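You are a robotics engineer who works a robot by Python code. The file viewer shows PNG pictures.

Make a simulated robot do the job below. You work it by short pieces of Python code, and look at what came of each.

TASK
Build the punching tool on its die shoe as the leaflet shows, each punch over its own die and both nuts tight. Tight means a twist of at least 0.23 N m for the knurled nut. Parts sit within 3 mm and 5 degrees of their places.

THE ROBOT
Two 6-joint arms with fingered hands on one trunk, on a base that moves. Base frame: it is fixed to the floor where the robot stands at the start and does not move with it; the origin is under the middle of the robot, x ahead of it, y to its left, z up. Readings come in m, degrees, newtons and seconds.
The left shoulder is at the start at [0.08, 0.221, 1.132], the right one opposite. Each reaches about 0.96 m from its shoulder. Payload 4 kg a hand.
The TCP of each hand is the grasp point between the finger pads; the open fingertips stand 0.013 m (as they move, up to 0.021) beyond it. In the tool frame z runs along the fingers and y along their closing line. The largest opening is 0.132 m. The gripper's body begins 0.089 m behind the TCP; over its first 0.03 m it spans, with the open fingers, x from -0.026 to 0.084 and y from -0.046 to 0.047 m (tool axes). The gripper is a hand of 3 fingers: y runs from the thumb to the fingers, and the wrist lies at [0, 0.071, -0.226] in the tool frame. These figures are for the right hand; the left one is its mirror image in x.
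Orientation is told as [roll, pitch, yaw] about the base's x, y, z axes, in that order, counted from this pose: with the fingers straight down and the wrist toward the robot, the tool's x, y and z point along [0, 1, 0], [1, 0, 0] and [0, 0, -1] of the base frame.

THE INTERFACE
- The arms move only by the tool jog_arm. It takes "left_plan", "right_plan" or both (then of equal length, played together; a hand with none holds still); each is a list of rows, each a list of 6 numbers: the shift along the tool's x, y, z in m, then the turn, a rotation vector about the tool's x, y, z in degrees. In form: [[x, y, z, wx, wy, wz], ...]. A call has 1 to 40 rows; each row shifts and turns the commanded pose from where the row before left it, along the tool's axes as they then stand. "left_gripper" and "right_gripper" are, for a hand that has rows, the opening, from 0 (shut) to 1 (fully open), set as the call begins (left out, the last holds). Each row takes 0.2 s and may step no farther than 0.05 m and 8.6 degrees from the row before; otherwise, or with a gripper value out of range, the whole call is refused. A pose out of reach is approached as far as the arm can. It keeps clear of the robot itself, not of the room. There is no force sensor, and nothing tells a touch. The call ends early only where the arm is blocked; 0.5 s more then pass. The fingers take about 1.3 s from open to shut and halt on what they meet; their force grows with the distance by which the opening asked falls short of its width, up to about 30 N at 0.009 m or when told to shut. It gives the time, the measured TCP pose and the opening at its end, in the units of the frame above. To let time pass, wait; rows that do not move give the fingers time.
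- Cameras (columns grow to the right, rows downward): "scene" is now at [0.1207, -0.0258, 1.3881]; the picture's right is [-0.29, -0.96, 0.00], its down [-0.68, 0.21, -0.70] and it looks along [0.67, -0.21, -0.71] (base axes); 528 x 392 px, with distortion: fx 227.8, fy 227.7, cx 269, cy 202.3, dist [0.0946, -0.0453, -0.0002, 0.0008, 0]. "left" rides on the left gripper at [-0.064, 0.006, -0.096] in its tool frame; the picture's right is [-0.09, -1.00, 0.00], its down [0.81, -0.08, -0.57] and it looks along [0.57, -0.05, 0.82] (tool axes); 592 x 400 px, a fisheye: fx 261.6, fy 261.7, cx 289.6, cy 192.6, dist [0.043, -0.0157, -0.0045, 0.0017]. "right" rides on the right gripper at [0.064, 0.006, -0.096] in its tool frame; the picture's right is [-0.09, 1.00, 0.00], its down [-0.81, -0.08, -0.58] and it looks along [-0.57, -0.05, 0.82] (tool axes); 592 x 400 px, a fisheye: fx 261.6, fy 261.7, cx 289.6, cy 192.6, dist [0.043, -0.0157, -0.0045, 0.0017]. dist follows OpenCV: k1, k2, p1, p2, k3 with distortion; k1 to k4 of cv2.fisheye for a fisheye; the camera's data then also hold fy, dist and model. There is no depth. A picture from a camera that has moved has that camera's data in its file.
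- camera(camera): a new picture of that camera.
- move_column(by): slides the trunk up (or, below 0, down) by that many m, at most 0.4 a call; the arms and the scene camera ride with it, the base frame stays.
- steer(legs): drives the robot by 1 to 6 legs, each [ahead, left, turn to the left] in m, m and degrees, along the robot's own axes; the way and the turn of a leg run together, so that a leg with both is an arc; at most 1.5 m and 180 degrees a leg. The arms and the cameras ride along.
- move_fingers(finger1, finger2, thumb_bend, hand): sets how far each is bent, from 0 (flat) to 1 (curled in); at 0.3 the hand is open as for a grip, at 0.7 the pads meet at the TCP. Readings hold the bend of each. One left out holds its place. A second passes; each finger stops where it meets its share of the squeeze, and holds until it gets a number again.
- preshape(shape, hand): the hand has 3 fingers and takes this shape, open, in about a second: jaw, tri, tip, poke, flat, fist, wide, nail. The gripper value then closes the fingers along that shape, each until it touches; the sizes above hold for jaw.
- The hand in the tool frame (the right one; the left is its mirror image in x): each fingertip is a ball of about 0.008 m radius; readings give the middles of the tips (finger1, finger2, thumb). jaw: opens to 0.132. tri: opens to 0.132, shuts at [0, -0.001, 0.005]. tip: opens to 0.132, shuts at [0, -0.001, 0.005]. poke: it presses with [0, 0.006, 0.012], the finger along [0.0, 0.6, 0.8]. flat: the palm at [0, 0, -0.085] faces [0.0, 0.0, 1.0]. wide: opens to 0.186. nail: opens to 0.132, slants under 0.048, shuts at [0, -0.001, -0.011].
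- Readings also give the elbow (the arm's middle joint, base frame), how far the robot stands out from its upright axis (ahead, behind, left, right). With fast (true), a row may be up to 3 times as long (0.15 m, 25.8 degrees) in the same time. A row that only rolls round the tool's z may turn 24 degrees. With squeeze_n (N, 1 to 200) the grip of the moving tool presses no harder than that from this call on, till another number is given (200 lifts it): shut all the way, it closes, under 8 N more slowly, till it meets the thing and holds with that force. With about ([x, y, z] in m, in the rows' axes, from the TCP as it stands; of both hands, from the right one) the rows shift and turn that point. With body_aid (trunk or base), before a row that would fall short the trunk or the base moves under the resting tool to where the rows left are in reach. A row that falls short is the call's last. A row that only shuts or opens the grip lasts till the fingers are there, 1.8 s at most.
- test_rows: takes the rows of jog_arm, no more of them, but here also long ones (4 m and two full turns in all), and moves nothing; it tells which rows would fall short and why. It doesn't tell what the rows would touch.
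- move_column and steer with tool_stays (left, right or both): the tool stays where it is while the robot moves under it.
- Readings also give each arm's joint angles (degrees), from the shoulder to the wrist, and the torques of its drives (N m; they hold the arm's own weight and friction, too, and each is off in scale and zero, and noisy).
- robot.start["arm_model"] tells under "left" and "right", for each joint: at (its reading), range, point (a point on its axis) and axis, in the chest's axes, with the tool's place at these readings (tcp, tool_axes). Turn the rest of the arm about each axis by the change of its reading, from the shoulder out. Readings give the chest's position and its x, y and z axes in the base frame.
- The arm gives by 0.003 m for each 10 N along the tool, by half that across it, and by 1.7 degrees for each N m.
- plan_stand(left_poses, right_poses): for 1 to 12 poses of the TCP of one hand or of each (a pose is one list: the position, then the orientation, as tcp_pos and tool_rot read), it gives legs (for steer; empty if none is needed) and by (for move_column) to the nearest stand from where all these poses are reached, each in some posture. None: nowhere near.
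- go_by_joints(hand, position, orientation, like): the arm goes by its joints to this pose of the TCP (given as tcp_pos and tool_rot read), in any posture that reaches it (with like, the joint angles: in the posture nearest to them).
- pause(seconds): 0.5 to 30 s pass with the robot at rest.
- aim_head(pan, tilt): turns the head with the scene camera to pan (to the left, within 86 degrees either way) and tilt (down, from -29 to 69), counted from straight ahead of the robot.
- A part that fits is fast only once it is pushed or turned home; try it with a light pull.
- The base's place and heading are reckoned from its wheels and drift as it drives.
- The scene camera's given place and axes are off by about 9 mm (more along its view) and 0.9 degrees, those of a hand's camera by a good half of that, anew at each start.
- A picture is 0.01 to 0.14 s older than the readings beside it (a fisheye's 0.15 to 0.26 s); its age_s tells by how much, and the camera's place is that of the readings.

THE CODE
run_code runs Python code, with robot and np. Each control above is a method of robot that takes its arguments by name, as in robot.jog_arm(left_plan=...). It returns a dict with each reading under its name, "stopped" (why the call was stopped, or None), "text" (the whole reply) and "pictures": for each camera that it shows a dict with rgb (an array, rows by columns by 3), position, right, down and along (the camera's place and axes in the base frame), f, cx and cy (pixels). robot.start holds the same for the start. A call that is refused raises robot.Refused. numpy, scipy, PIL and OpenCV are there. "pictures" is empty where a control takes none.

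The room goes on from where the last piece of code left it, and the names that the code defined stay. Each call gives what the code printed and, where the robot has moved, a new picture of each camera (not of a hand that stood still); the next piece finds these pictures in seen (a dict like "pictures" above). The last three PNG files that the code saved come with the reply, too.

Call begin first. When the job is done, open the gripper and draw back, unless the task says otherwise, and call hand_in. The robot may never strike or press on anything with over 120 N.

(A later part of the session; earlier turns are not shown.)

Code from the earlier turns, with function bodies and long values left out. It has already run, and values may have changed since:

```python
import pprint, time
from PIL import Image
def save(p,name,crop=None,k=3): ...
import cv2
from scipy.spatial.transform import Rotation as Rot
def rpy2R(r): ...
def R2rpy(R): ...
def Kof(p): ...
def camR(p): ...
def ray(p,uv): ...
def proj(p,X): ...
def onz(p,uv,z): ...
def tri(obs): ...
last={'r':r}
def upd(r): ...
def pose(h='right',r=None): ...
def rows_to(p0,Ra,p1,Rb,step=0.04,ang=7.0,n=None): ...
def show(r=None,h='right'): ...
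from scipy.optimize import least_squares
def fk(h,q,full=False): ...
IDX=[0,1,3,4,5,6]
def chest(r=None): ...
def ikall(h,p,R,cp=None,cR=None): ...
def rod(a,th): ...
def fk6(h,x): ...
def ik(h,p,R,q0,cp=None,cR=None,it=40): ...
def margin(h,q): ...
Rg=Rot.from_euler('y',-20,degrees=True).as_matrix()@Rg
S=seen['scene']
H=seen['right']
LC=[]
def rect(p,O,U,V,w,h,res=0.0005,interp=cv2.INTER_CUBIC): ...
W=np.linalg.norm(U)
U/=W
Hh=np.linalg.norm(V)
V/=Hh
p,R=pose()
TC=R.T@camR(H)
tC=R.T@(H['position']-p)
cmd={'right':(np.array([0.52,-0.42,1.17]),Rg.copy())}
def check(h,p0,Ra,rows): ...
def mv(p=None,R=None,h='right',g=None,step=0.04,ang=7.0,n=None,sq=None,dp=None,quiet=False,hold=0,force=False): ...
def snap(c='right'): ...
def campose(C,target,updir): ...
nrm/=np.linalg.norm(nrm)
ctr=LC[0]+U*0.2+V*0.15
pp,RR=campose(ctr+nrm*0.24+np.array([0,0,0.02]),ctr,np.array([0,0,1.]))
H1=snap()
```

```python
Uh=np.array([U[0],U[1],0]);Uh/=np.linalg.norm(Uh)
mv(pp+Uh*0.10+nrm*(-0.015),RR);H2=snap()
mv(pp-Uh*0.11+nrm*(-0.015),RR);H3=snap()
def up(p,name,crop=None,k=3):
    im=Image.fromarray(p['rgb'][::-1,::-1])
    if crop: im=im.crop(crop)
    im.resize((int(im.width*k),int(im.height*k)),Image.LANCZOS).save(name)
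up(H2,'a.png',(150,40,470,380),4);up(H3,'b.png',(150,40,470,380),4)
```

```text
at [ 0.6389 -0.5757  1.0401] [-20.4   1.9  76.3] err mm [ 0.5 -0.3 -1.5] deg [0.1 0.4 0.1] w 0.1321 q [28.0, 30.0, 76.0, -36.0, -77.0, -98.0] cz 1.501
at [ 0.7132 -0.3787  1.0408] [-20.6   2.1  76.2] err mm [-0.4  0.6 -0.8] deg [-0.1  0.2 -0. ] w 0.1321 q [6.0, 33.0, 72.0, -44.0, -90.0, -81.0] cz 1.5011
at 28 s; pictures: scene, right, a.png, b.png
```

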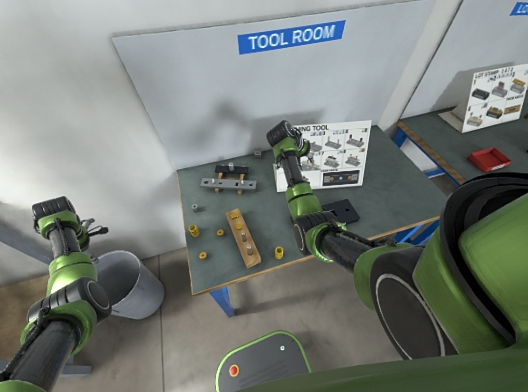

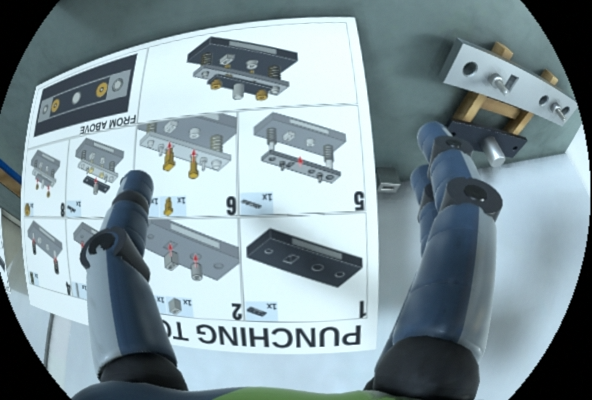

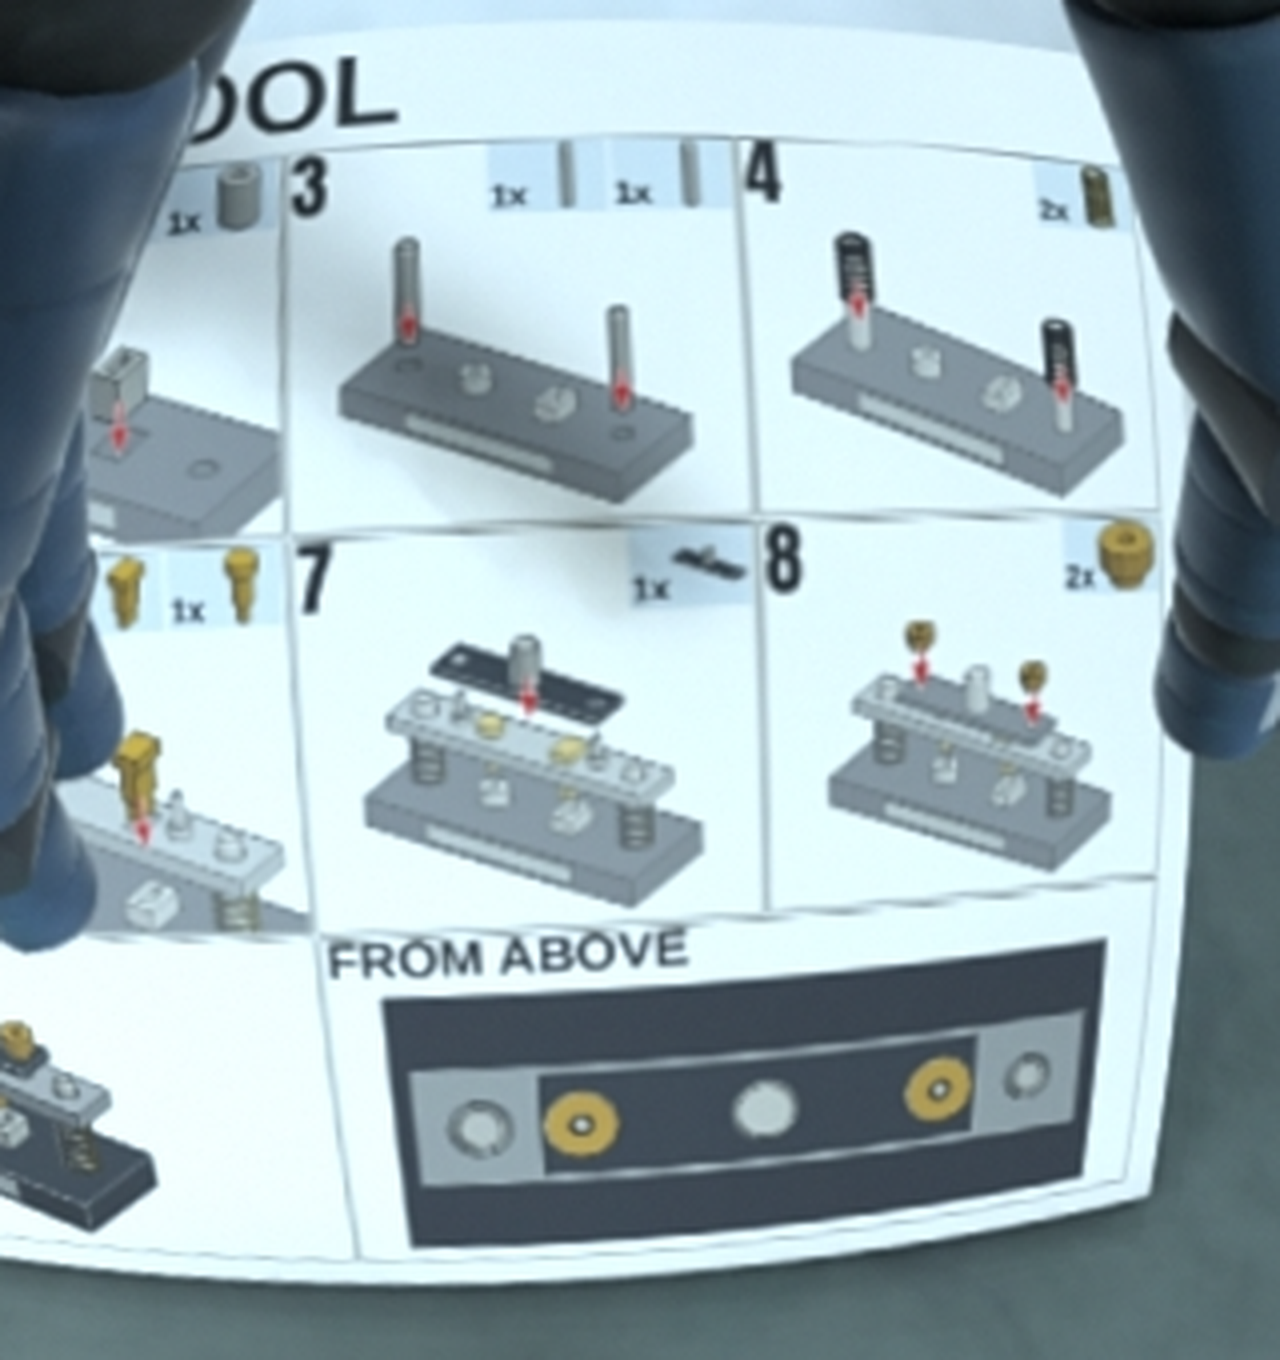

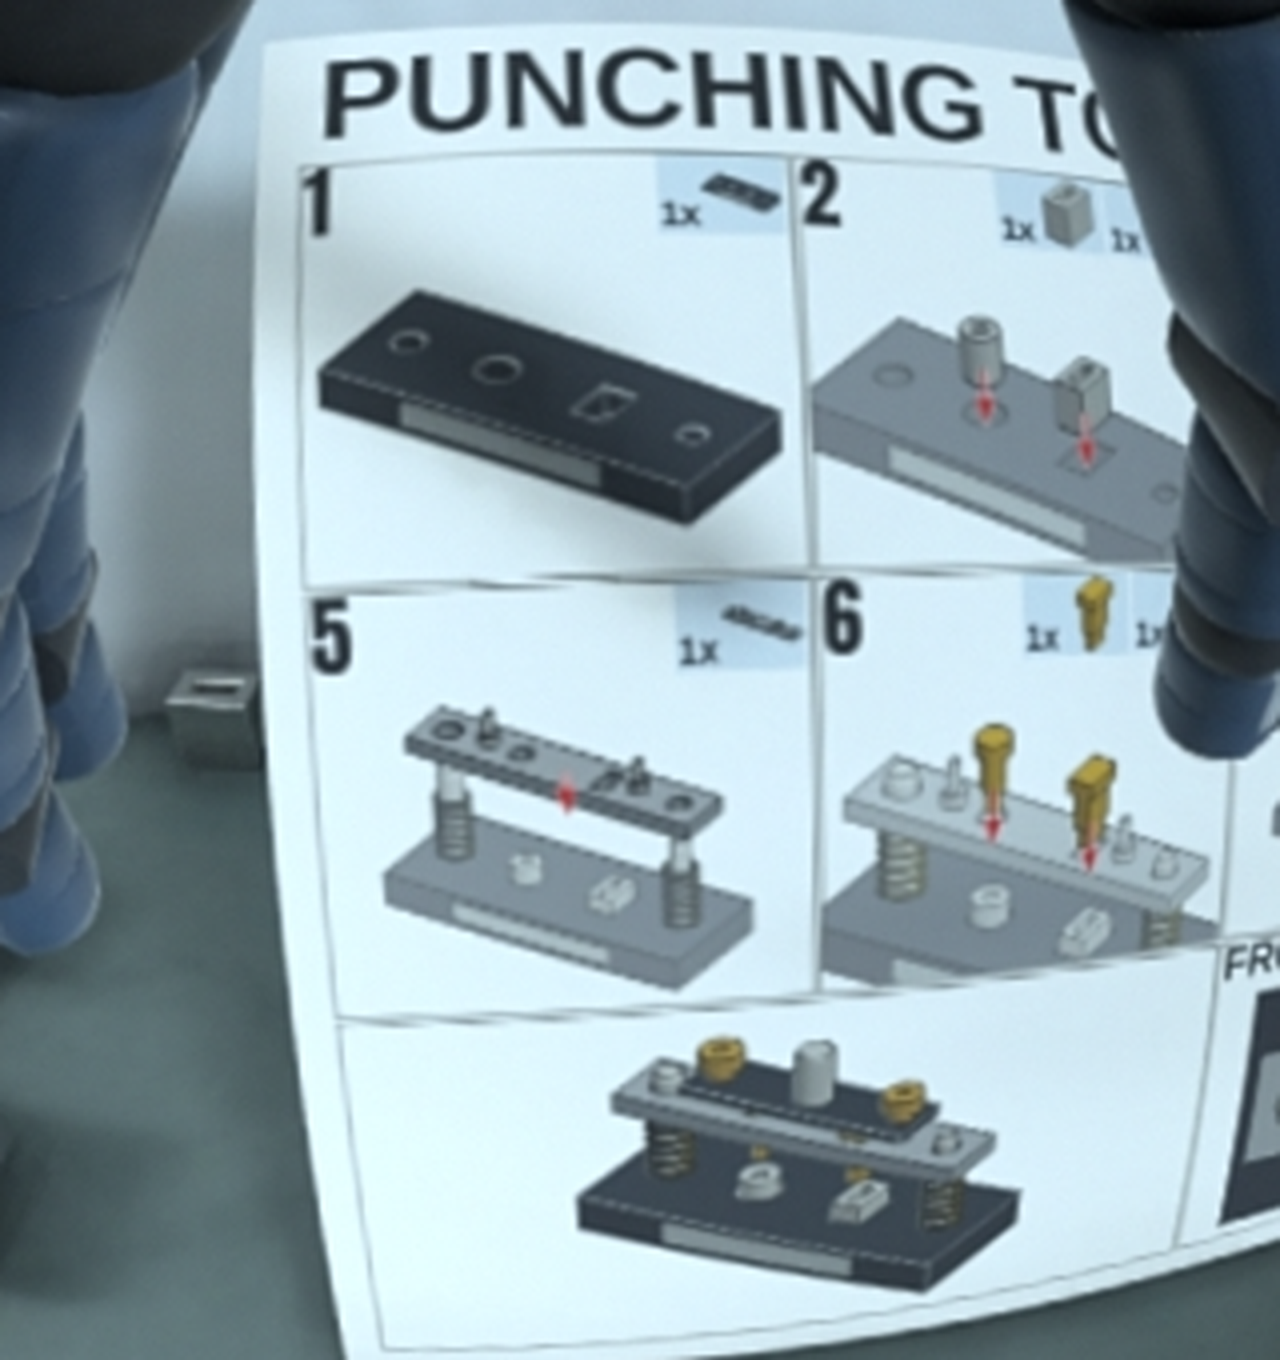

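```python
LOG=[]
def shot(tag,h='right',wait=True):
    if wait: robot.pause(seconds=0.5)
    r=robot.camera(camera=h);upd(r);p=r['pictures'][h]
    p['tcp']=pose(h,r);p['cmd']=(cmd[h][0].copy(),cmd[h][1].copy());p['tag']=tag;p['h']=h;p['tips']=np.array(r[h+'_fingertips']);p['q']=r[h+'_joint angles'];p['w']=r[h+'_grip_width']
    p['raw']=(np.array(p['position']),camR(p));p['base']=r['robot x, y, heading']
    LOG.append(p);return p
def Y(yaw,tilt=0):  # tilt: turn about tool y; + makes the camera look more straight down
    return rpy2R([0,0,yaw])@Rot.from_euler('y',tilt,degrees=True).as_matrix()
shot('l3')
views=[([0.60,-0.42,1.08],Y(90)),([0.55,-0.36,1.02],Y(90)),([0.55,-0.50,1.02],Y(90)),([0.55,-0.50,1.02],Y(125)),([0.56,-0.40,1.02],Y(140)),([0.56,-0.42,1.04],Y(100,20)),([0.55,-0.43,1.0],Y(75,-10))]
for i,(p,R) in enumerate(views):
    try:
        mv(p,R);a=shot('shoe%d'%i)
        pt,Rt=a['tcp'];print('   ',Rt.T@(a['position']-pt),np.degrees(Rot.from_matrix(TC.T@Rt.T@camR(a)).as_rotvec()),R.T@(a['position']-p))
    except Exception as e: print(i,e)
def sheet(ps,name,nc=3,k=1):
    ims=[p['rgb'][::-1,::-1] for p in ps]
    while len(ims)%nc: ims.append(np.zeros_like(ims[0]))
    im=Image.fromarray(np.vstack([np.hstack(ims[i:i+nc]) for i in range(0,len(ims),nc)]))
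    im.resize((int(im.width*k),int(im.height*k)),Image.LANCZOS).save(name)
sheet(LOG[1:],'a.png')
```

```text
Traceback (most recent call last):
  File "code14", line 11, in <module>
    shot('l3')
    ~~~~^^^^^^
  File "code14", line 6, in shot
    p['tcp']=pose(h,r);p['cmd']=(cmd[h][0].copy(),cmd[h][1].copy());p['tag']=tag;p['h']=h;p['tips']=np.array(r[h+'_fingertips']);p['q']=r[h+'_joint angles'];p['w']=r[h+'_grip_width']
             ~~~~^^^^^
  File "code4", line 8, in pose
    return np.array(r[h+'_tcp_pos']),rpy2R(r[h+'_tool_rot'])
                    ~^^^^^^^^^^^^^^
KeyError: 'right_tcp_pos'
at 28 s; pictures: scene
```

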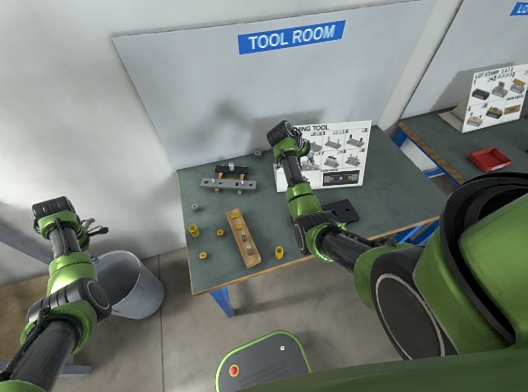

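```python
def shot(tag,h='right'):
    r=upd(robot.pause(seconds=0.5))
    p=robot.camera(camera=h)['pictures'][h]
    p['tcp']=pose(h,r);p['cmd']=(cmd[h][0].copy(),cmd[h][1].copy());p['tag']=tag;p['h']=h;p['tips']=np.array(r[h+'_fingertips']);p['q']=r[h+'_joint angles'];p['w']=r[h+'_grip_width']
    p['raw']=(np.array(p['position']),camR(p));p['base']=r['robot x, y, heading']
    LOG.append(p);return p
def Y(yaw,tilt=0):
    return rpy2R([0,0,yaw])@Rot.from_euler('y',tilt,degrees=True).as_matrix()
shot('l3')
views=[([0.60,-0.42,1.08],Y(90)),([0.55,-0.36,1.02],Y(90)),([0.55,-0.50,1.02],Y(90)),([0.55,-0.50,1.02],Y(125)),([0.56,-0.40,1.02],Y(140)),([0.56,-0.42,1.04],Y(100,20)),([0.55,-0.43,1.0],Y(75,-10))]
for i,(p,R) in enumerate(views):
    try:
        mv(p,R);a=shot('shoe%d'%i)
        pt,Rt=a['tcp'];print('   ',Rt.T@(a['position']-pt),np.degrees(Rot.from_matrix(TC.T@Rt.T@camR(a)).as_rotvec()),R.T@(a['position']-p))
    except Exception as e: print(i,e)
def sheet(ps,name,nc=3,k=1):
    ims=[p['rgb'][::-1,::-1] for p in ps]
    while len(ims)%nc: ims.append(np.zeros_like(ims[0]))
    im=Image.fromarray(np.vstack([np.hstack(ims[i:i+nc]) for i in range(0,len(ims),nc)]))
    im.resize((int(im.width*k),int(im.height*k)),Image.LANCZOS).save(name)
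sheet(LOG[1:],'a.png')
```

```text
at [ 0.5999 -0.4181  1.0811] [ 0.1  0.  90.2] err mm [-0.1  1.9  1.1] deg [-0.   0.1  0.2] w 0.1321 q [14.0, 28.0, 89.0, -40.0, -102.0, -118.0] cz 1.5011
    [ 0.065   0.0042 -0.0977] [ 0.1102  0.0053 -0.0023] [ 0.0646  0.006  -0.0989]
at [ 0.5511 -0.3592  1.0209] [ 0.1  0.1 90.2] err mm [1.1 0.8 0.9] deg [-0.1  0.1  0.2] w 0.1321 q [8.0, 16.0, 96.0, -41.0, -102.0, -111.0] cz 1.5011
    [ 0.0644  0.0055 -0.0973] [ 0.052  -0.0527  0.0393] [ 0.0635  0.0055 -0.0978]
at [ 0.5482 -0.5001  1.0202] [ 0.2 -0.1 90.2] err mm [-1.8 -0.1  0.2] deg [0.1 0.2 0.2] w 0.1321 q [24.0, 22.0, 88.0, -36.0, -91.0, -121.0] cz 1.5021
    [ 0.0623  0.0045 -0.0972] [0.0774 0.004  0.0157] [ 0.0635  0.0039 -0.0976]
at [ 0.5498 -0.5013  1.0198] [  0.2   0.3 124.9] err mm [-0.2 -1.3 -0.2] deg [-0.4 -0.  -0.1] w 0.1321 q [27.0, 17.0, 95.0, -18.0, -76.0, -154.0] cz 1.5011
    [ 0.0639  0.0054 -0.0982] [ 0.0949 -0.0438 -0.0442] [ 0.0644  0.0051 -0.0981]
at [ 0.5583 -0.3996  1.0203] [  0.1   0.1 139.9] err mm [-1.7  0.4  0.3] deg [-0.1 -0.  -0.1] w 0.1321 q [18.0, 12.0, 102.0, -15.0, -76.0, -159.0] cz 1.5019
    [ 0.0637  0.0057 -0.0974] [ 0.0014  0.0755 -0.0985] [ 0.0647  0.0072 -0.0977]
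at [ 0.5595 -0.4196  1.0405] [20.   0.1 99.9] err mm [-0.5  0.4  0.5] deg [-0.1 -0.  -0.1] w 0.1321 q [12.0, 29.0, 78.0, -45.0, -102.0, -131.0] cz 1.5013
    [ 0.0652  0.0044 -0.0972] [ 0.1594 -0.0129 -0.0529] [ 0.0658  0.0046 -0.0974]
at [ 0.5493 -0.43    1.0006] [-9.8  0.1 75. ] err mm [-0.7  0.   0.6] deg [-0.   0.2 -0. ] w 0.1321 q [16.0, 14.0, 95.0, -40.0, -96.0, -97.0] cz 1.5009
    [ 0.0628  0.0059 -0.097 ] [ 0.0313 -0.0911 -0.0508] [ 0.0635  0.0058 -0.0979]
at 43 s; pictures: scene, right, a.png
```

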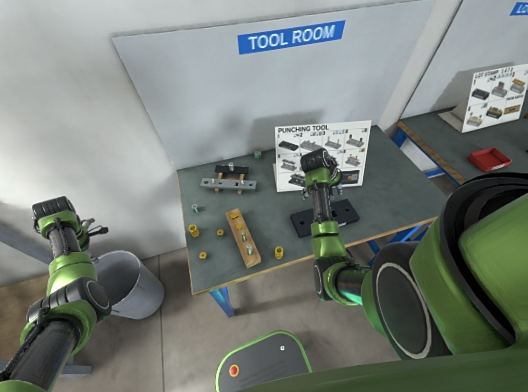

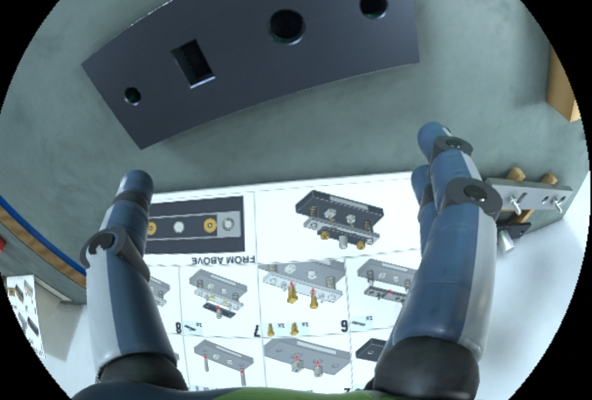

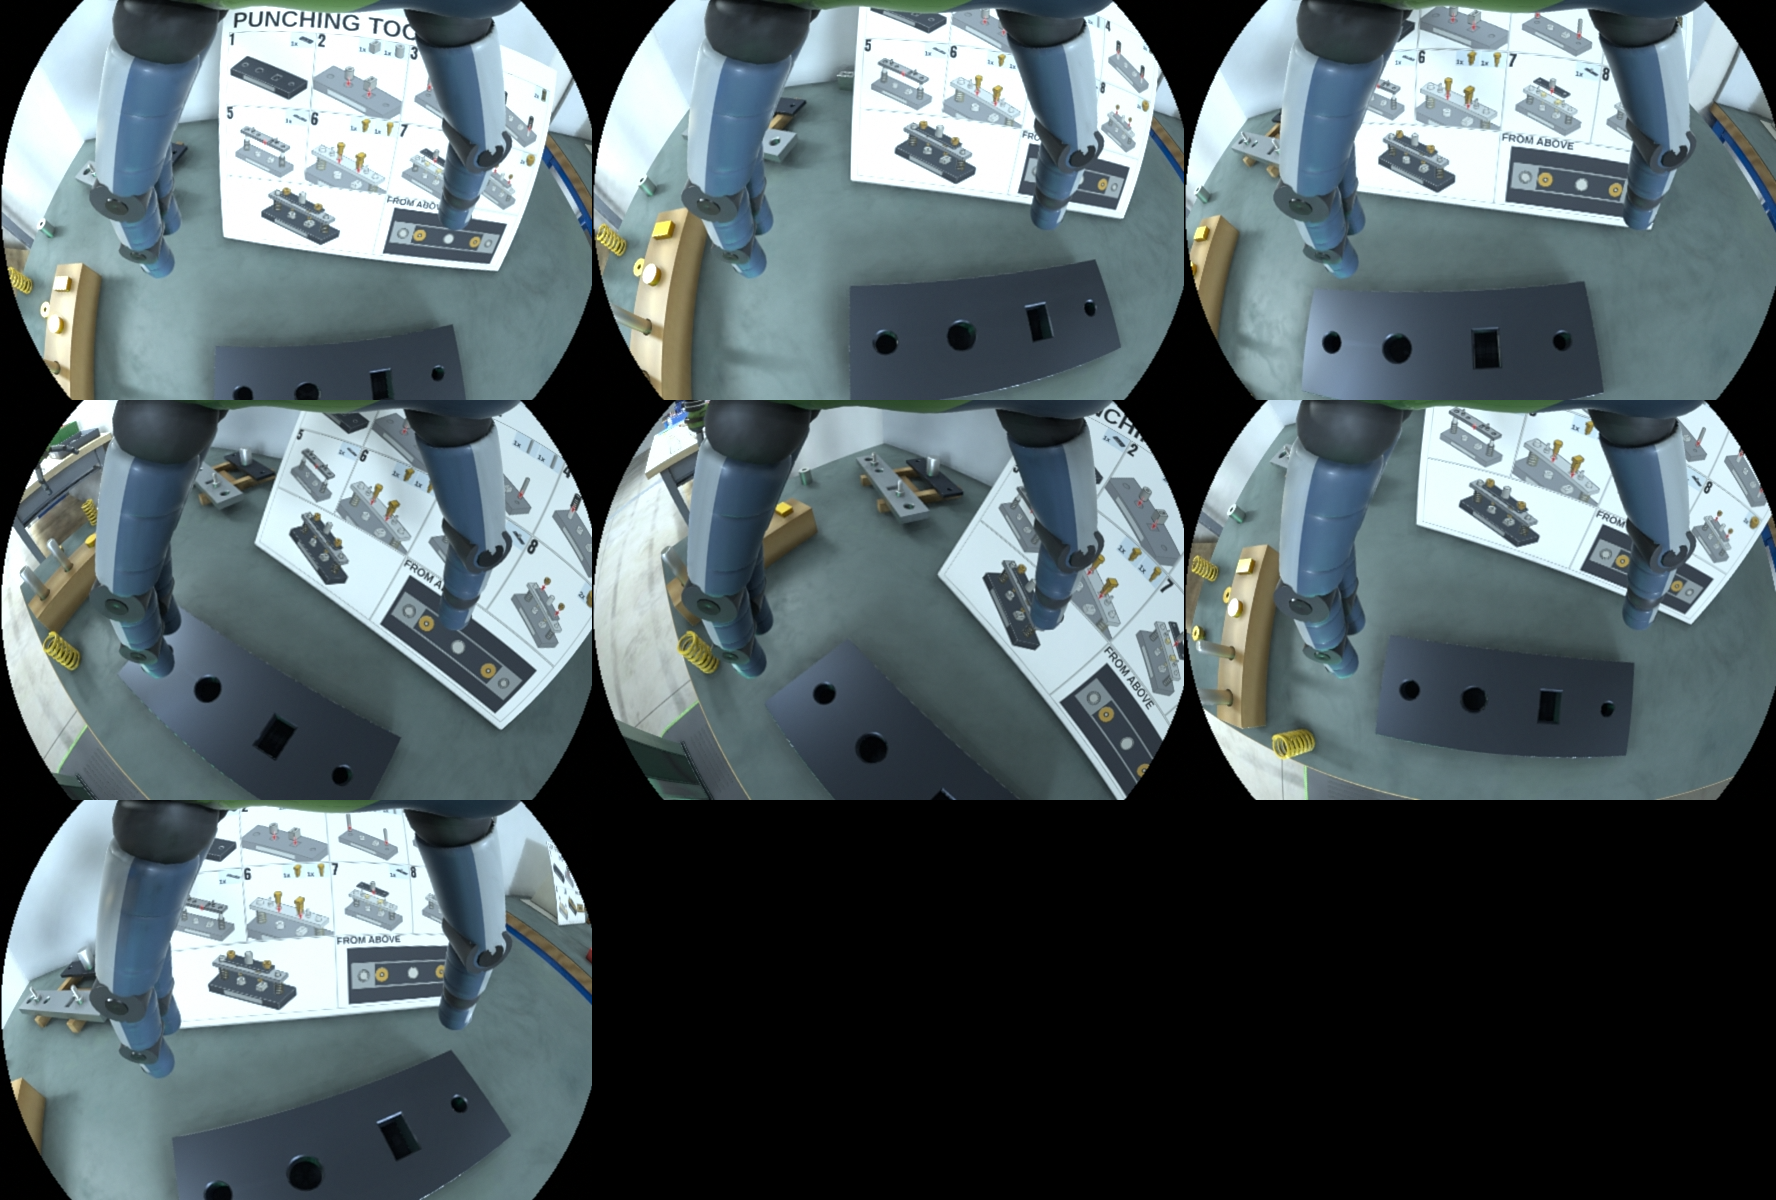

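```python
sift=cv2.SIFT_create(contrastThreshold=0.02)
def fmask():
    m=np.full((400,592),255,np.uint8)
    cv2.fillPoly(m,[np.array([(70,400),(75,240),(115,165),(160,160),(165,260),(200,385),(370,385),(405,270),(405,160),(420,115),(460,115),(510,195),(500,400)],np.int32)[:5],],0)
    cv2.fillPoly(m,[np.array([(70,400),(75,240),(115,165),(160,160),(165,260),(200,400)],np.int32)],0)
    cv2.fillPoly(m,[np.array([(360,400),(405,270),(405,160),(415,115),(460,115),(510,195),(500,400)],np.int32)],0)
    m[378:]=0
    yy,xx=np.mgrid[:400,:592];m[np.hypot(xx-289.6,yy-192.6)>285]=0
    return m
FM=fmask()
def feats(p,k=2):
    g=cv2.cvtColor(p['rgb'],cv2.COLOR_RGB2GRAY);g=cv2.resize(g,None,fx=k,fy=k,interpolation=cv2.INTER_CUBIC)
    kp,d=sift.detectAndCompute(g,cv2.resize(FM,None,fx=k,fy=k,interpolation=cv2.INTER_NEAREST))
    return (np.array([q.pt for q in kp])+0.5)/k-0.5,d
for Hx in (H,H1,H2,H3): Hx['raw']=(np.array(Hx['position']),camR(Hx))
VS=[H,H1,H2]+LOG
F=[feats(p) for p in VS]
bf=cv2.BFMatcher();PTS=[]
for i in range(len(VS)):
    for j in range(i+1,len(VS)):
        for m,n in bf.knnMatch(F[i][1],F[j][1],k=2):
            if m.distance<0.7*n.distance:
                X,e=tri([(VS[i],F[i][0][m.queryIdx]),(VS[j],F[j][0][m.trainIdx])])
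                if max(e)<4 and np.linalg.norm(VS[i]['position']-VS[j]['position'])>0.1 and 0.7<X[0]<1.0 and -0.8<X[1]<-0.3 and X[2]>0.87: PTS.append(X)
PTS=np.array(PTS);print(len(PTS))
c=np.median(PTS,0);inl=np.ones(len(PTS),bool)
for th in (0.03,0.02,0.01,0.006,0.006):
    c=PTS[inl].mean(0);n=np.linalg.svd(PTS[inl]-c,full_matrices=False)[2][2];inl=np.abs((PTS-c)@n)<th
n*=-np.sign(n[0]);print(c,n,inl.sum())
LU=np.cross([0,0,1.],n);LU/=np.linalg.norm(LU);LV=np.cross(LU,n);print(LU,LV)
LO=c-LU*0.22-LV*0.2
Image.fromarray(np.vstack([np.hstack([rect(VS[i],LO,LU,LV,0.46,0.36,0.0008) for i in ii]) for ii in ((1,2,3),(4,7,10))])).save('a.png')
```

```text
4119
[ 0.7462 -0.4831  0.9638] [-0.8364  0.2242  0.5002] 3390
[-0.2589 -0.9659  0.    ] [-0.4832  0.1295 -0.8659]
at 43 s; pictures: a.png
```

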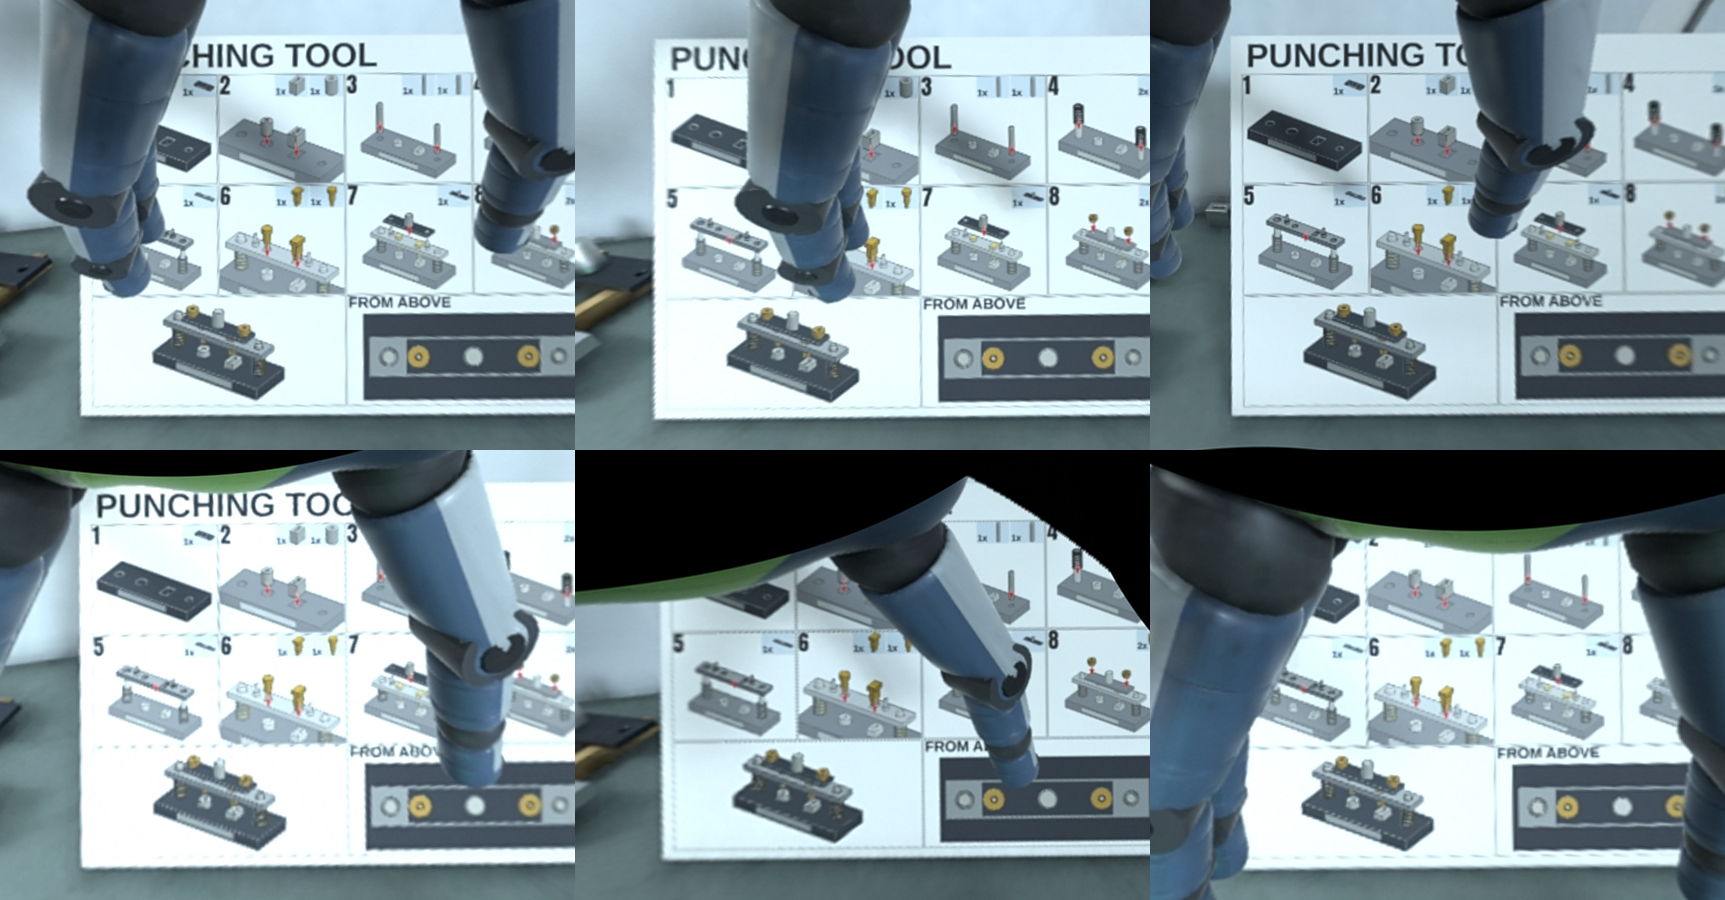

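```python
def Yx(yaw,ty=0,tx=0): return Y(yaw,ty)@Rot.from_euler('x',tx,degrees=True).as_matrix()
views=[([0.58,-0.45,1.05],Yx(90,-35,0)),([0.60,-0.55,1.06],Yx(95,-20,-30)),([0.60,-0.58,1.06],Yx(125,-15,-35)),([0.60,-0.40,1.06],Yx(80,-20,15)),([0.60,-0.33,1.06],Yx(55,-30,0)),([0.62,-0.45,1.06],Yx(95,15,-15))]
n0=len(LOG)
for i,(p,R) in enumerate(views):
    try:
        mv(p,R);a=shot('cal%d'%i)
    except Exception as e: print(i,e)
sheet(LOG[n0:],'a.png')
```

```text
at [ 0.579  -0.4506  1.05  ] [-34.9  -0.2  89.7] err mm [-1.  -0.6  0. ] deg [ 0.2  0.1 -0.3] w 0.1321 q [23.0, 5.0, 109.0, -26.0, -70.0, -101.0] cz 1.501
at [ 0.6001 -0.5521  1.0596] [-22.8 -28.2 106.1] err mm [ 0.1 -2.1 -0.4] deg [ 0.2  0.  -0.1] w 0.1321 q [41.0, 36.0, 71.0, 7.0, -85.0, -134.0] cz 1.5007
at [ 0.5992 -0.5827  1.0594] [-18.  -33.8 135.4] err mm [-0.8 -2.7 -0.6] deg [0.  0.2 0.2] w 0.1321 q [42.0, 61.0, 24.0, 14.0, -76.0, -168.0] cz 1.5007
at [ 0.599  -0.3994  1.0614] [-20.9  14.2  74.5] err mm [-1.   0.6  1.4] deg [-0.2 -0.2 -0.2] w 0.1321 q [5.0, 16.0, 96.0, -57.0, -95.0, -89.0] cz 1.5006
at [ 0.5992 -0.329   1.0595] [-30.1   0.   54.8] err mm [-0.8  1.  -0.5] deg [-0.1 -0.1 -0.2] w 0.1321 q [-2.0, 16.0, 99.0, -52.0, -110.0, -63.0] cz 1.5006
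at [ 0.6199 -0.4511  1.0602] [ 15.3 -14.6  90.8] err mm [-0.1 -1.1  0.2] deg [ 0.1 -0.2 -0.3] w 0.1321 q [20.0, 44.0, 57.0, -29.0, -102.0, -124.0] cz 1.5012
at 57 s; pictures: scene, right, a.png
```

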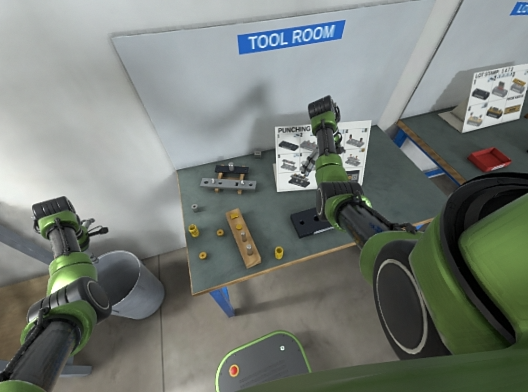

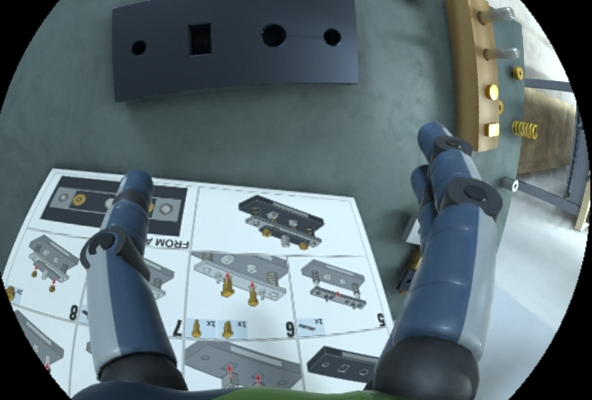

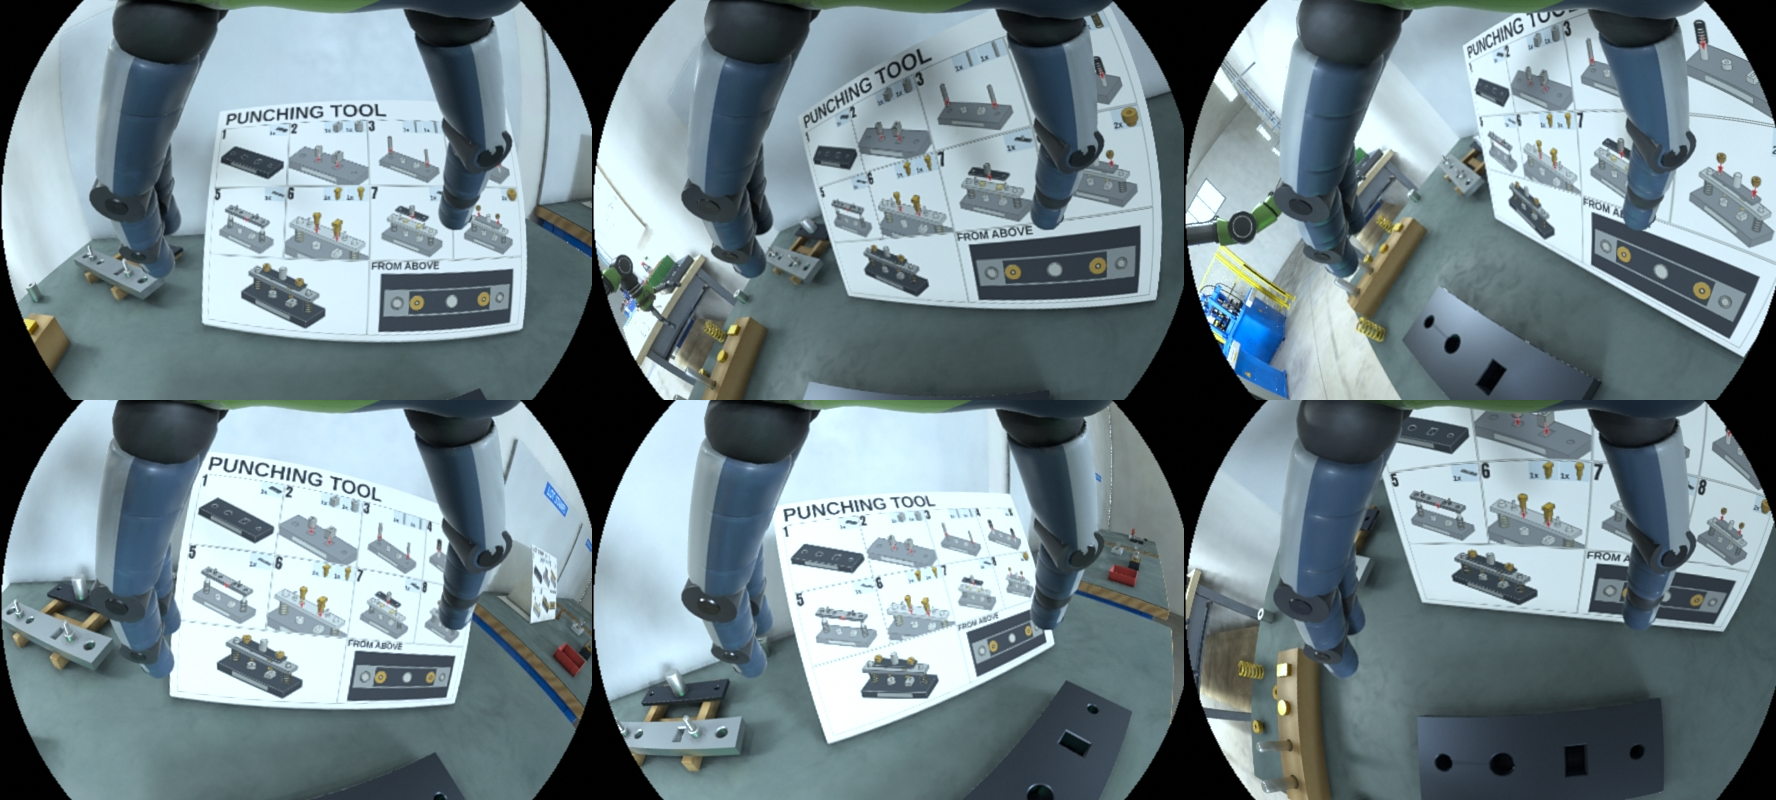

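```python
RES=0.0007;LW,LH=0.50,0.36
def rectg(p,O,U,V,w=LW,h=LH,res=RES):
    g=cv2.cvtColor(rect(p,O,U,V,w,h,res),cv2.COLOR_RGB2GRAY).astype(np.float32)
    q=dict(p);q['rgb']=p.get('mask',FM);m=rect(q,O,U,V,w,h,res,cv2.INTER_NEAREST)
    return g,m
ref=[p for p in LOG if p['tag']=='cal3'][0]
G0,M0=rectg(ref,LO,LU,LV)
mm=cv2.erode(M0,np.ones((45,45),np.uint8));mm[:60]=0;mm[465:]=0;mm[:,:105]=0;mm[:,690:]=0
CP=cv2.goodFeaturesToTrack(cv2.GaussianBlur(G0,(0,0),1.5),150,0.03,20,mask=mm,blockSize=11).reshape(-1,2).astype(int)
print(len(CP))
def sub(a,b,c): return 0.5*(a-c)/(a-2*b+c+1e-12)
def track(p,O=None,sr=14,hw=18):
    O=LO if O is None else O
    G,M=rectg(p,O,LU,LV);out={}
    for k,(x,y) in enumerate(CP):
        if y-hw-sr<0 or x-hw-sr<0 or y+hw+sr>=G.shape[0] or x+hw+sr>=G.shape[1]: continue
        if M[y-hw-3:y+hw+4,x-hw-3:x+hw+4].min()==0: continue
        cc=cv2.matchTemplate(G[y-hw-sr:y+hw+sr+1,x-hw-sr:x+hw+sr+1],G0[y-hw:y+hw+1,x-hw:x+hw+1],cv2.TM_CCOEFF_NORMED)
        _,mx,_,(i,j)=cv2.minMaxLoc(cc)
        if mx<0.88 or i in(0,2*sr) or j in(0,2*sr): continue
        dx=i-sr+sub(cc[j,i-1],cc[j,i],cc[j,i+1]);dy=j-sr+sub(cc[j-1,i],cc[j,i],cc[j+1,i])
        out[k]=proj(p,O+LU*(x+dx)*RES+LV*(y+dy)*RES)
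    return out
VS=[H,H1,H2]+LOG
TR=[track(p) for p in VS];print([len(t) for t in TR])
def setpose(p,C,Rc):
    p['position']=C;p['right'],p['down'],p['along']=Rc.T.copy()
def fproj(p,C,Rc,X):
    Xc=(X-C)@Rc;r=np.hypot(Xc[:,0],Xc[:,1])+1e-12; th=np.arctan2(r,Xc[:,2]); k=p['dist']
    td=th*(1+k[0]*th**2+k[1]*th**4+k[2]*th**6+k[3]*th**8)
    return np.c_[p['f']*td*Xc[:,0]/r+p['cx'],p['fy']*td*Xc[:,1]/r+p['cy']]
rv=lambda v:cv2.Rodrigues(np.array(v,float))[0]
nV=len(VS);nP=len(CP);LN=np.cross(LU,LV)
X0=LO+np.outer(CP[:,0]*RES,LU)+np.outer(CP[:,1]*RES,LV)
def unpack(x):
    he=x[:6];pl=x[6:9];dv=x[9:9+6*nV].reshape(nV,6);dp=x[9+6*nV:].reshape(nP,2)
    X=X0+np.outer(dp[:,0],LU)+np.outer(dp[:,1],LV)+np.outer(pl[0]+pl[1]*(CP[:,0]-350)*RES+pl[2]*(CP[:,1]-250)*RES,LN)
    return he,dv,X
def campo(p,he,d):
    C,Rc=p['raw'];return C+Rc@he[:3]+d[:3],rv(d[3:])@Rc@rv(he[3:])
def res(x):
    he,dv,X=unpack(x);out=[]
    for p,t,d in zip(VS,TR,dv):
        if t:
            C,Rc=campo(p,he,d);out.append(((fproj(p,C,Rc,X[list(t)])-np.array(list(t.values())))/0.2).ravel())
        out.append(np.r_[d[:3]/0.0006,d[3:]/0.0015])
    out.append(x[9+6*nV:]/0.02)
    return np.concatenate(out)
t0=time.time()
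o=least_squares(res,np.zeros(9+6*nV+2*nP),x_scale=0.001,loss='soft_l1',max_nfev=15)
he,dv,XL=unpack(o.x);print(time.time()-t0,'he',he[:3]*1000,np.degrees(he[3:]),'rms',np.sqrt(np.mean(o.fun**2))*0.2)
print(np.c_[dv[:,:3]*1000,np.degrees(dv[:,3:])].round(2))
cov=np.linalg.inv(o.jac.T@o.jac);print(np.sqrt(np.diag(cov))[:6]*[1000,1000,1000,57,57,57])
```

```text
129
[113, 97, 70, 88, 83, 44, 61, 55, 29, 35, 75, 111, 114, 81, 129, 120, 57]
14.728737354278564 he [-0.3913 -0.9064 -0.1146] [-0.2742  0.0815  0.1109] rms 0.17554762079981406
[[-1.23  1.5   1.87  0.02 -0.01  0.04]
 [ 1.16 -1.44 -0.45 -0.06  0.06  0.1 ]
 [ 1.66 -1.6   0.46  0.01 -0.04 -0.03]
 [ 0.8  -0.38 -1.06 -0.06  0.01  0.04]
 [ 1.5  -0.36 -1.44 -0.02 -0.   -0.01]
 [-0.53  0.53 -1.13 -0.01  0.04  0.01]
 [ 0.04 -0.33 -0.39 -0.    0.   -0.02]
 [-4.26  0.63 -1.05  0.01  0.09  0.01]
 [-5.5  -0.63 -1.51  0.04  0.08 -0.05]
 [ 0.99  0.79 -2.49  0.01  0.    0.03]
 [ 1.23 -2.04 -0.28  0.03 -0.04 -0.05]
 [-2.45 -0.72  2.57 -0.01 -0.09 -0.02]
 [-2.71 -2.96  3.16  0.02  0.01 -0.04]
 [-2.98 -4.65  1.68  0.01  0.07 -0.08]
 [ 0.55 -0.63 -1.48  0.01 -0.05  0.07]
 [ 0.94 -0.55  1.15 -0.19 -0.02  0.09]
 [ 0.74 -2.57 -1.42 -0.03  0.   -0.18]]
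[1.4022 1.0754 1.2755 0.0719 0.0863 0.0691]
at 57 s; pictures: none, as the robot has not moved
```

```python
def gn(f,x,it=6,eps=1e-6):
    for k in range(it):
        r0=f(x);J=np.array([(f(x+eps*e)-r0)/eps for e in np.eye(len(x))]).T
        d=np.linalg.lstsq(J,-r0,rcond=None)[0];x=x+d
        if np.abs(d).max()<1e-6:break
    return x,f(x),J
x=o.x.copy()
for rep in range(2):
    x,rr,J=gn(res,x,3)
    he,dv,XL=unpack(x)
    for p,t,d in zip(VS,TR,dv):
        C,Rc=campo(p,he,d)
        for k in list(t):
            if np.linalg.norm(fproj(p,C,Rc,XL[[k]])[0]-t[k])>0.5: del t[k]
print('he',he[:3]*1000,np.degrees(he[3:]),'rms',np.sqrt(np.mean(rr**2))*0.2,[len(t) for t in TR])
print(np.c_[dv[:,:3]*1000,np.degrees(dv[:,3:])].round(2))
cov=np.linalg.inv(J.T@J);print(np.sqrt(np.diag(cov))[:6]*[1000,1000,1000,57,57,57])
```

```text
he [ 5.1207  3.4363 -0.1602] [-0.4651  0.1669  0.3155] rms 0.09489561596499958 [113, 95, 69, 82, 81, 43, 61, 55, 28, 34, 72, 108, 113, 78, 127, 116, 54]
[[ 0.24  0.29  0.55  0.03 -0.09  0.08]
 [ 0.36 -0.51 -0.05  0.05  0.18  0.1 ]
 [ 0.83  0.48  0.18  0.07  0.   -0.08]
 [-0.33  0.02 -0.41 -0.03  0.06 -0.02]
 [ 0.71 -0.13 -0.86 -0.02 -0.02 -0.01]
 [-0.38  0.54 -0.06 -0.03  0.05  0.02]
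 [-0.14  0.61  0.28  0.03  0.01  0.02]
 [-0.34  0.54  0.11 -0.04  0.1   0.04]
 [-0.06 -1.12 -0.11 -0.06 -0.01 -0.04]
 [ 0.67  0.59 -0.35 -0.01 -0.04  0.08]
 [ 0.43 -0.51 -0.1   0.08 -0.07 -0.05]
 [-0.36 -0.04  1.25 -0.04 -0.16 -0.1 ]
 [-0.84  0.51  0.49  0.02  0.    0.03]
 [-0.19 -0.68 -0.8  -0.06 -0.02 -0.02]
 [-0.31 -0.76 -0.46  0.05 -0.06  0.02]
 [-0.2   0.7   0.61 -0.09 -0.    0.05]
 [-0.55 -1.21 -0.76 -0.03  0.02 -0.12]]
[0.4807 0.4933 0.5264 0.0555 0.0646 0.0525]
at 57 s; pictures: none, as the robot has not moved
```

```python
HE=he.copy()
A_=[];B_=[];RA=[];RB=[]
for p,d in zip(VS,dv):
    C,Rc=campo(p,HE,d);setpose(p,C,Rc)
    if 'tcp' in p:
        pt,Rt=p['tcp'];pc,Rm=p['cmd']
        A_.append(Rt.T@(C-pt));B_.append(Rm.T@(C-pc));RA.append(Rt.T@Rc);RB.append(Rm.T@Rc)
A_=np.array(A_);B_=np.array(B_)
print('meas',A_.mean(0),A_.std(0));print('cmd',B_.mean(0),B_.std(0))
print(np.c_[B_-A_.mean(0)]*1000)
TCc=Rot.from_matrix(np.array(RA)).mean().as_matrix();tCc=A_.mean(0)
print(np.degrees((Rot.from_matrix(np.array(RA))*Rot.from_matrix(TCc).inv()).as_rotvec()).std(0),np.degrees((Rot.from_matrix(np.array(RB))*Rot.from_matrix(TCc).inv()).as_rotvec()).std(0))
def toolcam(p):
    q=dict(p);setpose(q,tCc,TCc);return q
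def draw(p,items,name,crop=None,k=3,flip=True):
    im=cv2.resize(p['rgb'],None,fx=k,fy=k,interpolation=cv2.INTER_CUBIC)
    for it in items:
        X,col=it[0],it[1];uv=(proj(p,np.atleast_2d(X))+0.5)*k-0.5
        if len(uv)==1: cv2.drawMarker(im,tuple(np.round(uv[0]).astype(int).tolist()),col,cv2.MARKER_CROSS,12,1)
        else: cv2.polylines(im,[np.round(uv*16).astype(np.int32)],False,col,1,cv2.LINE_AA,4)
    if crop is not None: im=im[max(0,int(crop[1]*k)):int(crop[3]*k),max(0,int(crop[0]*k)):int(crop[2]*k)]
    if flip: im=im[::-1,::-1]
    if name: Image.fromarray(np.ascontiguousarray(im)).save(name)
    return im
def circ(c,r,n=(0,0,1),N=48):
    n=np.array(n,float);n/=np.linalg.norm(n);a=np.cross(n,[1,0.1,0.02]);a/=np.linalg.norm(a);b=np.cross(n,a);t=np.linspace(0,2*np.pi,N+1)
    return np.array(c)+r*(np.outer(np.cos(t),a)+np.outer(np.sin(t),b))
def ball(p,c,r): return circ(c,r,np.array(c)-p['position'])
q=toolcam(LOG[3]);tips=np.mean([p['tips'] for p in LOG],0);print(tips)
draw(q,[(ball(q,t,0.008),(255,0,0)) for t in tips],'a.png',(80,90,520,280),3)
def topv(p,z,x0,x1,y0,y1,res=0.00025):
    return rect(p,[x1,y1,z],[0,-1,0],[-1,0,0],y1-y0,x1-x0,res)
Image.fromarray(np.vstack([topv(LOG[i],0.875,0.44,0.60,-0.62,-0.28) for i in (3,6)])).save('b.png')
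```

```text
meas [ 0.0603  0.0103 -0.0994] [0.0009 0.0006 0.0005]
cmd [ 0.0609  0.0103 -0.0998] [0.0008 0.0007 0.0005]
[[-1.0869  0.4689  0.3412]
 [ 0.3682  0.4654 -0.6897]
 [ 0.3606  0.6358 -0.3916]
 [ 0.1233 -0.9009 -0.5305]
 [ 0.8659  0.3061 -0.834 ]
 [ 2.0495  1.1283 -0.2617]
 [ 1.429  -0.3384  0.0327]
 [-0.5761  0.0249 -0.3594]
 [ 0.2788  0.2271 -1.1189]
 [ 0.5993 -0.547  -0.5269]
 [ 1.6738 -1.9442 -1.5761]
 [ 0.5118  0.2447 -0.3043]
 [ 0.1443  0.5585  0.5094]
 [ 0.8221  0.279   0.2582]]
[0.0675 0.0815 0.0613] [0.1168 0.1587 0.1363]
[[ 0.0114  0.0741  0.0056]
 [-0.012   0.0745  0.0053]
 [ 0.0004 -0.0751  0.0036]]
at 57 s; pictures: a.png, b.png
```

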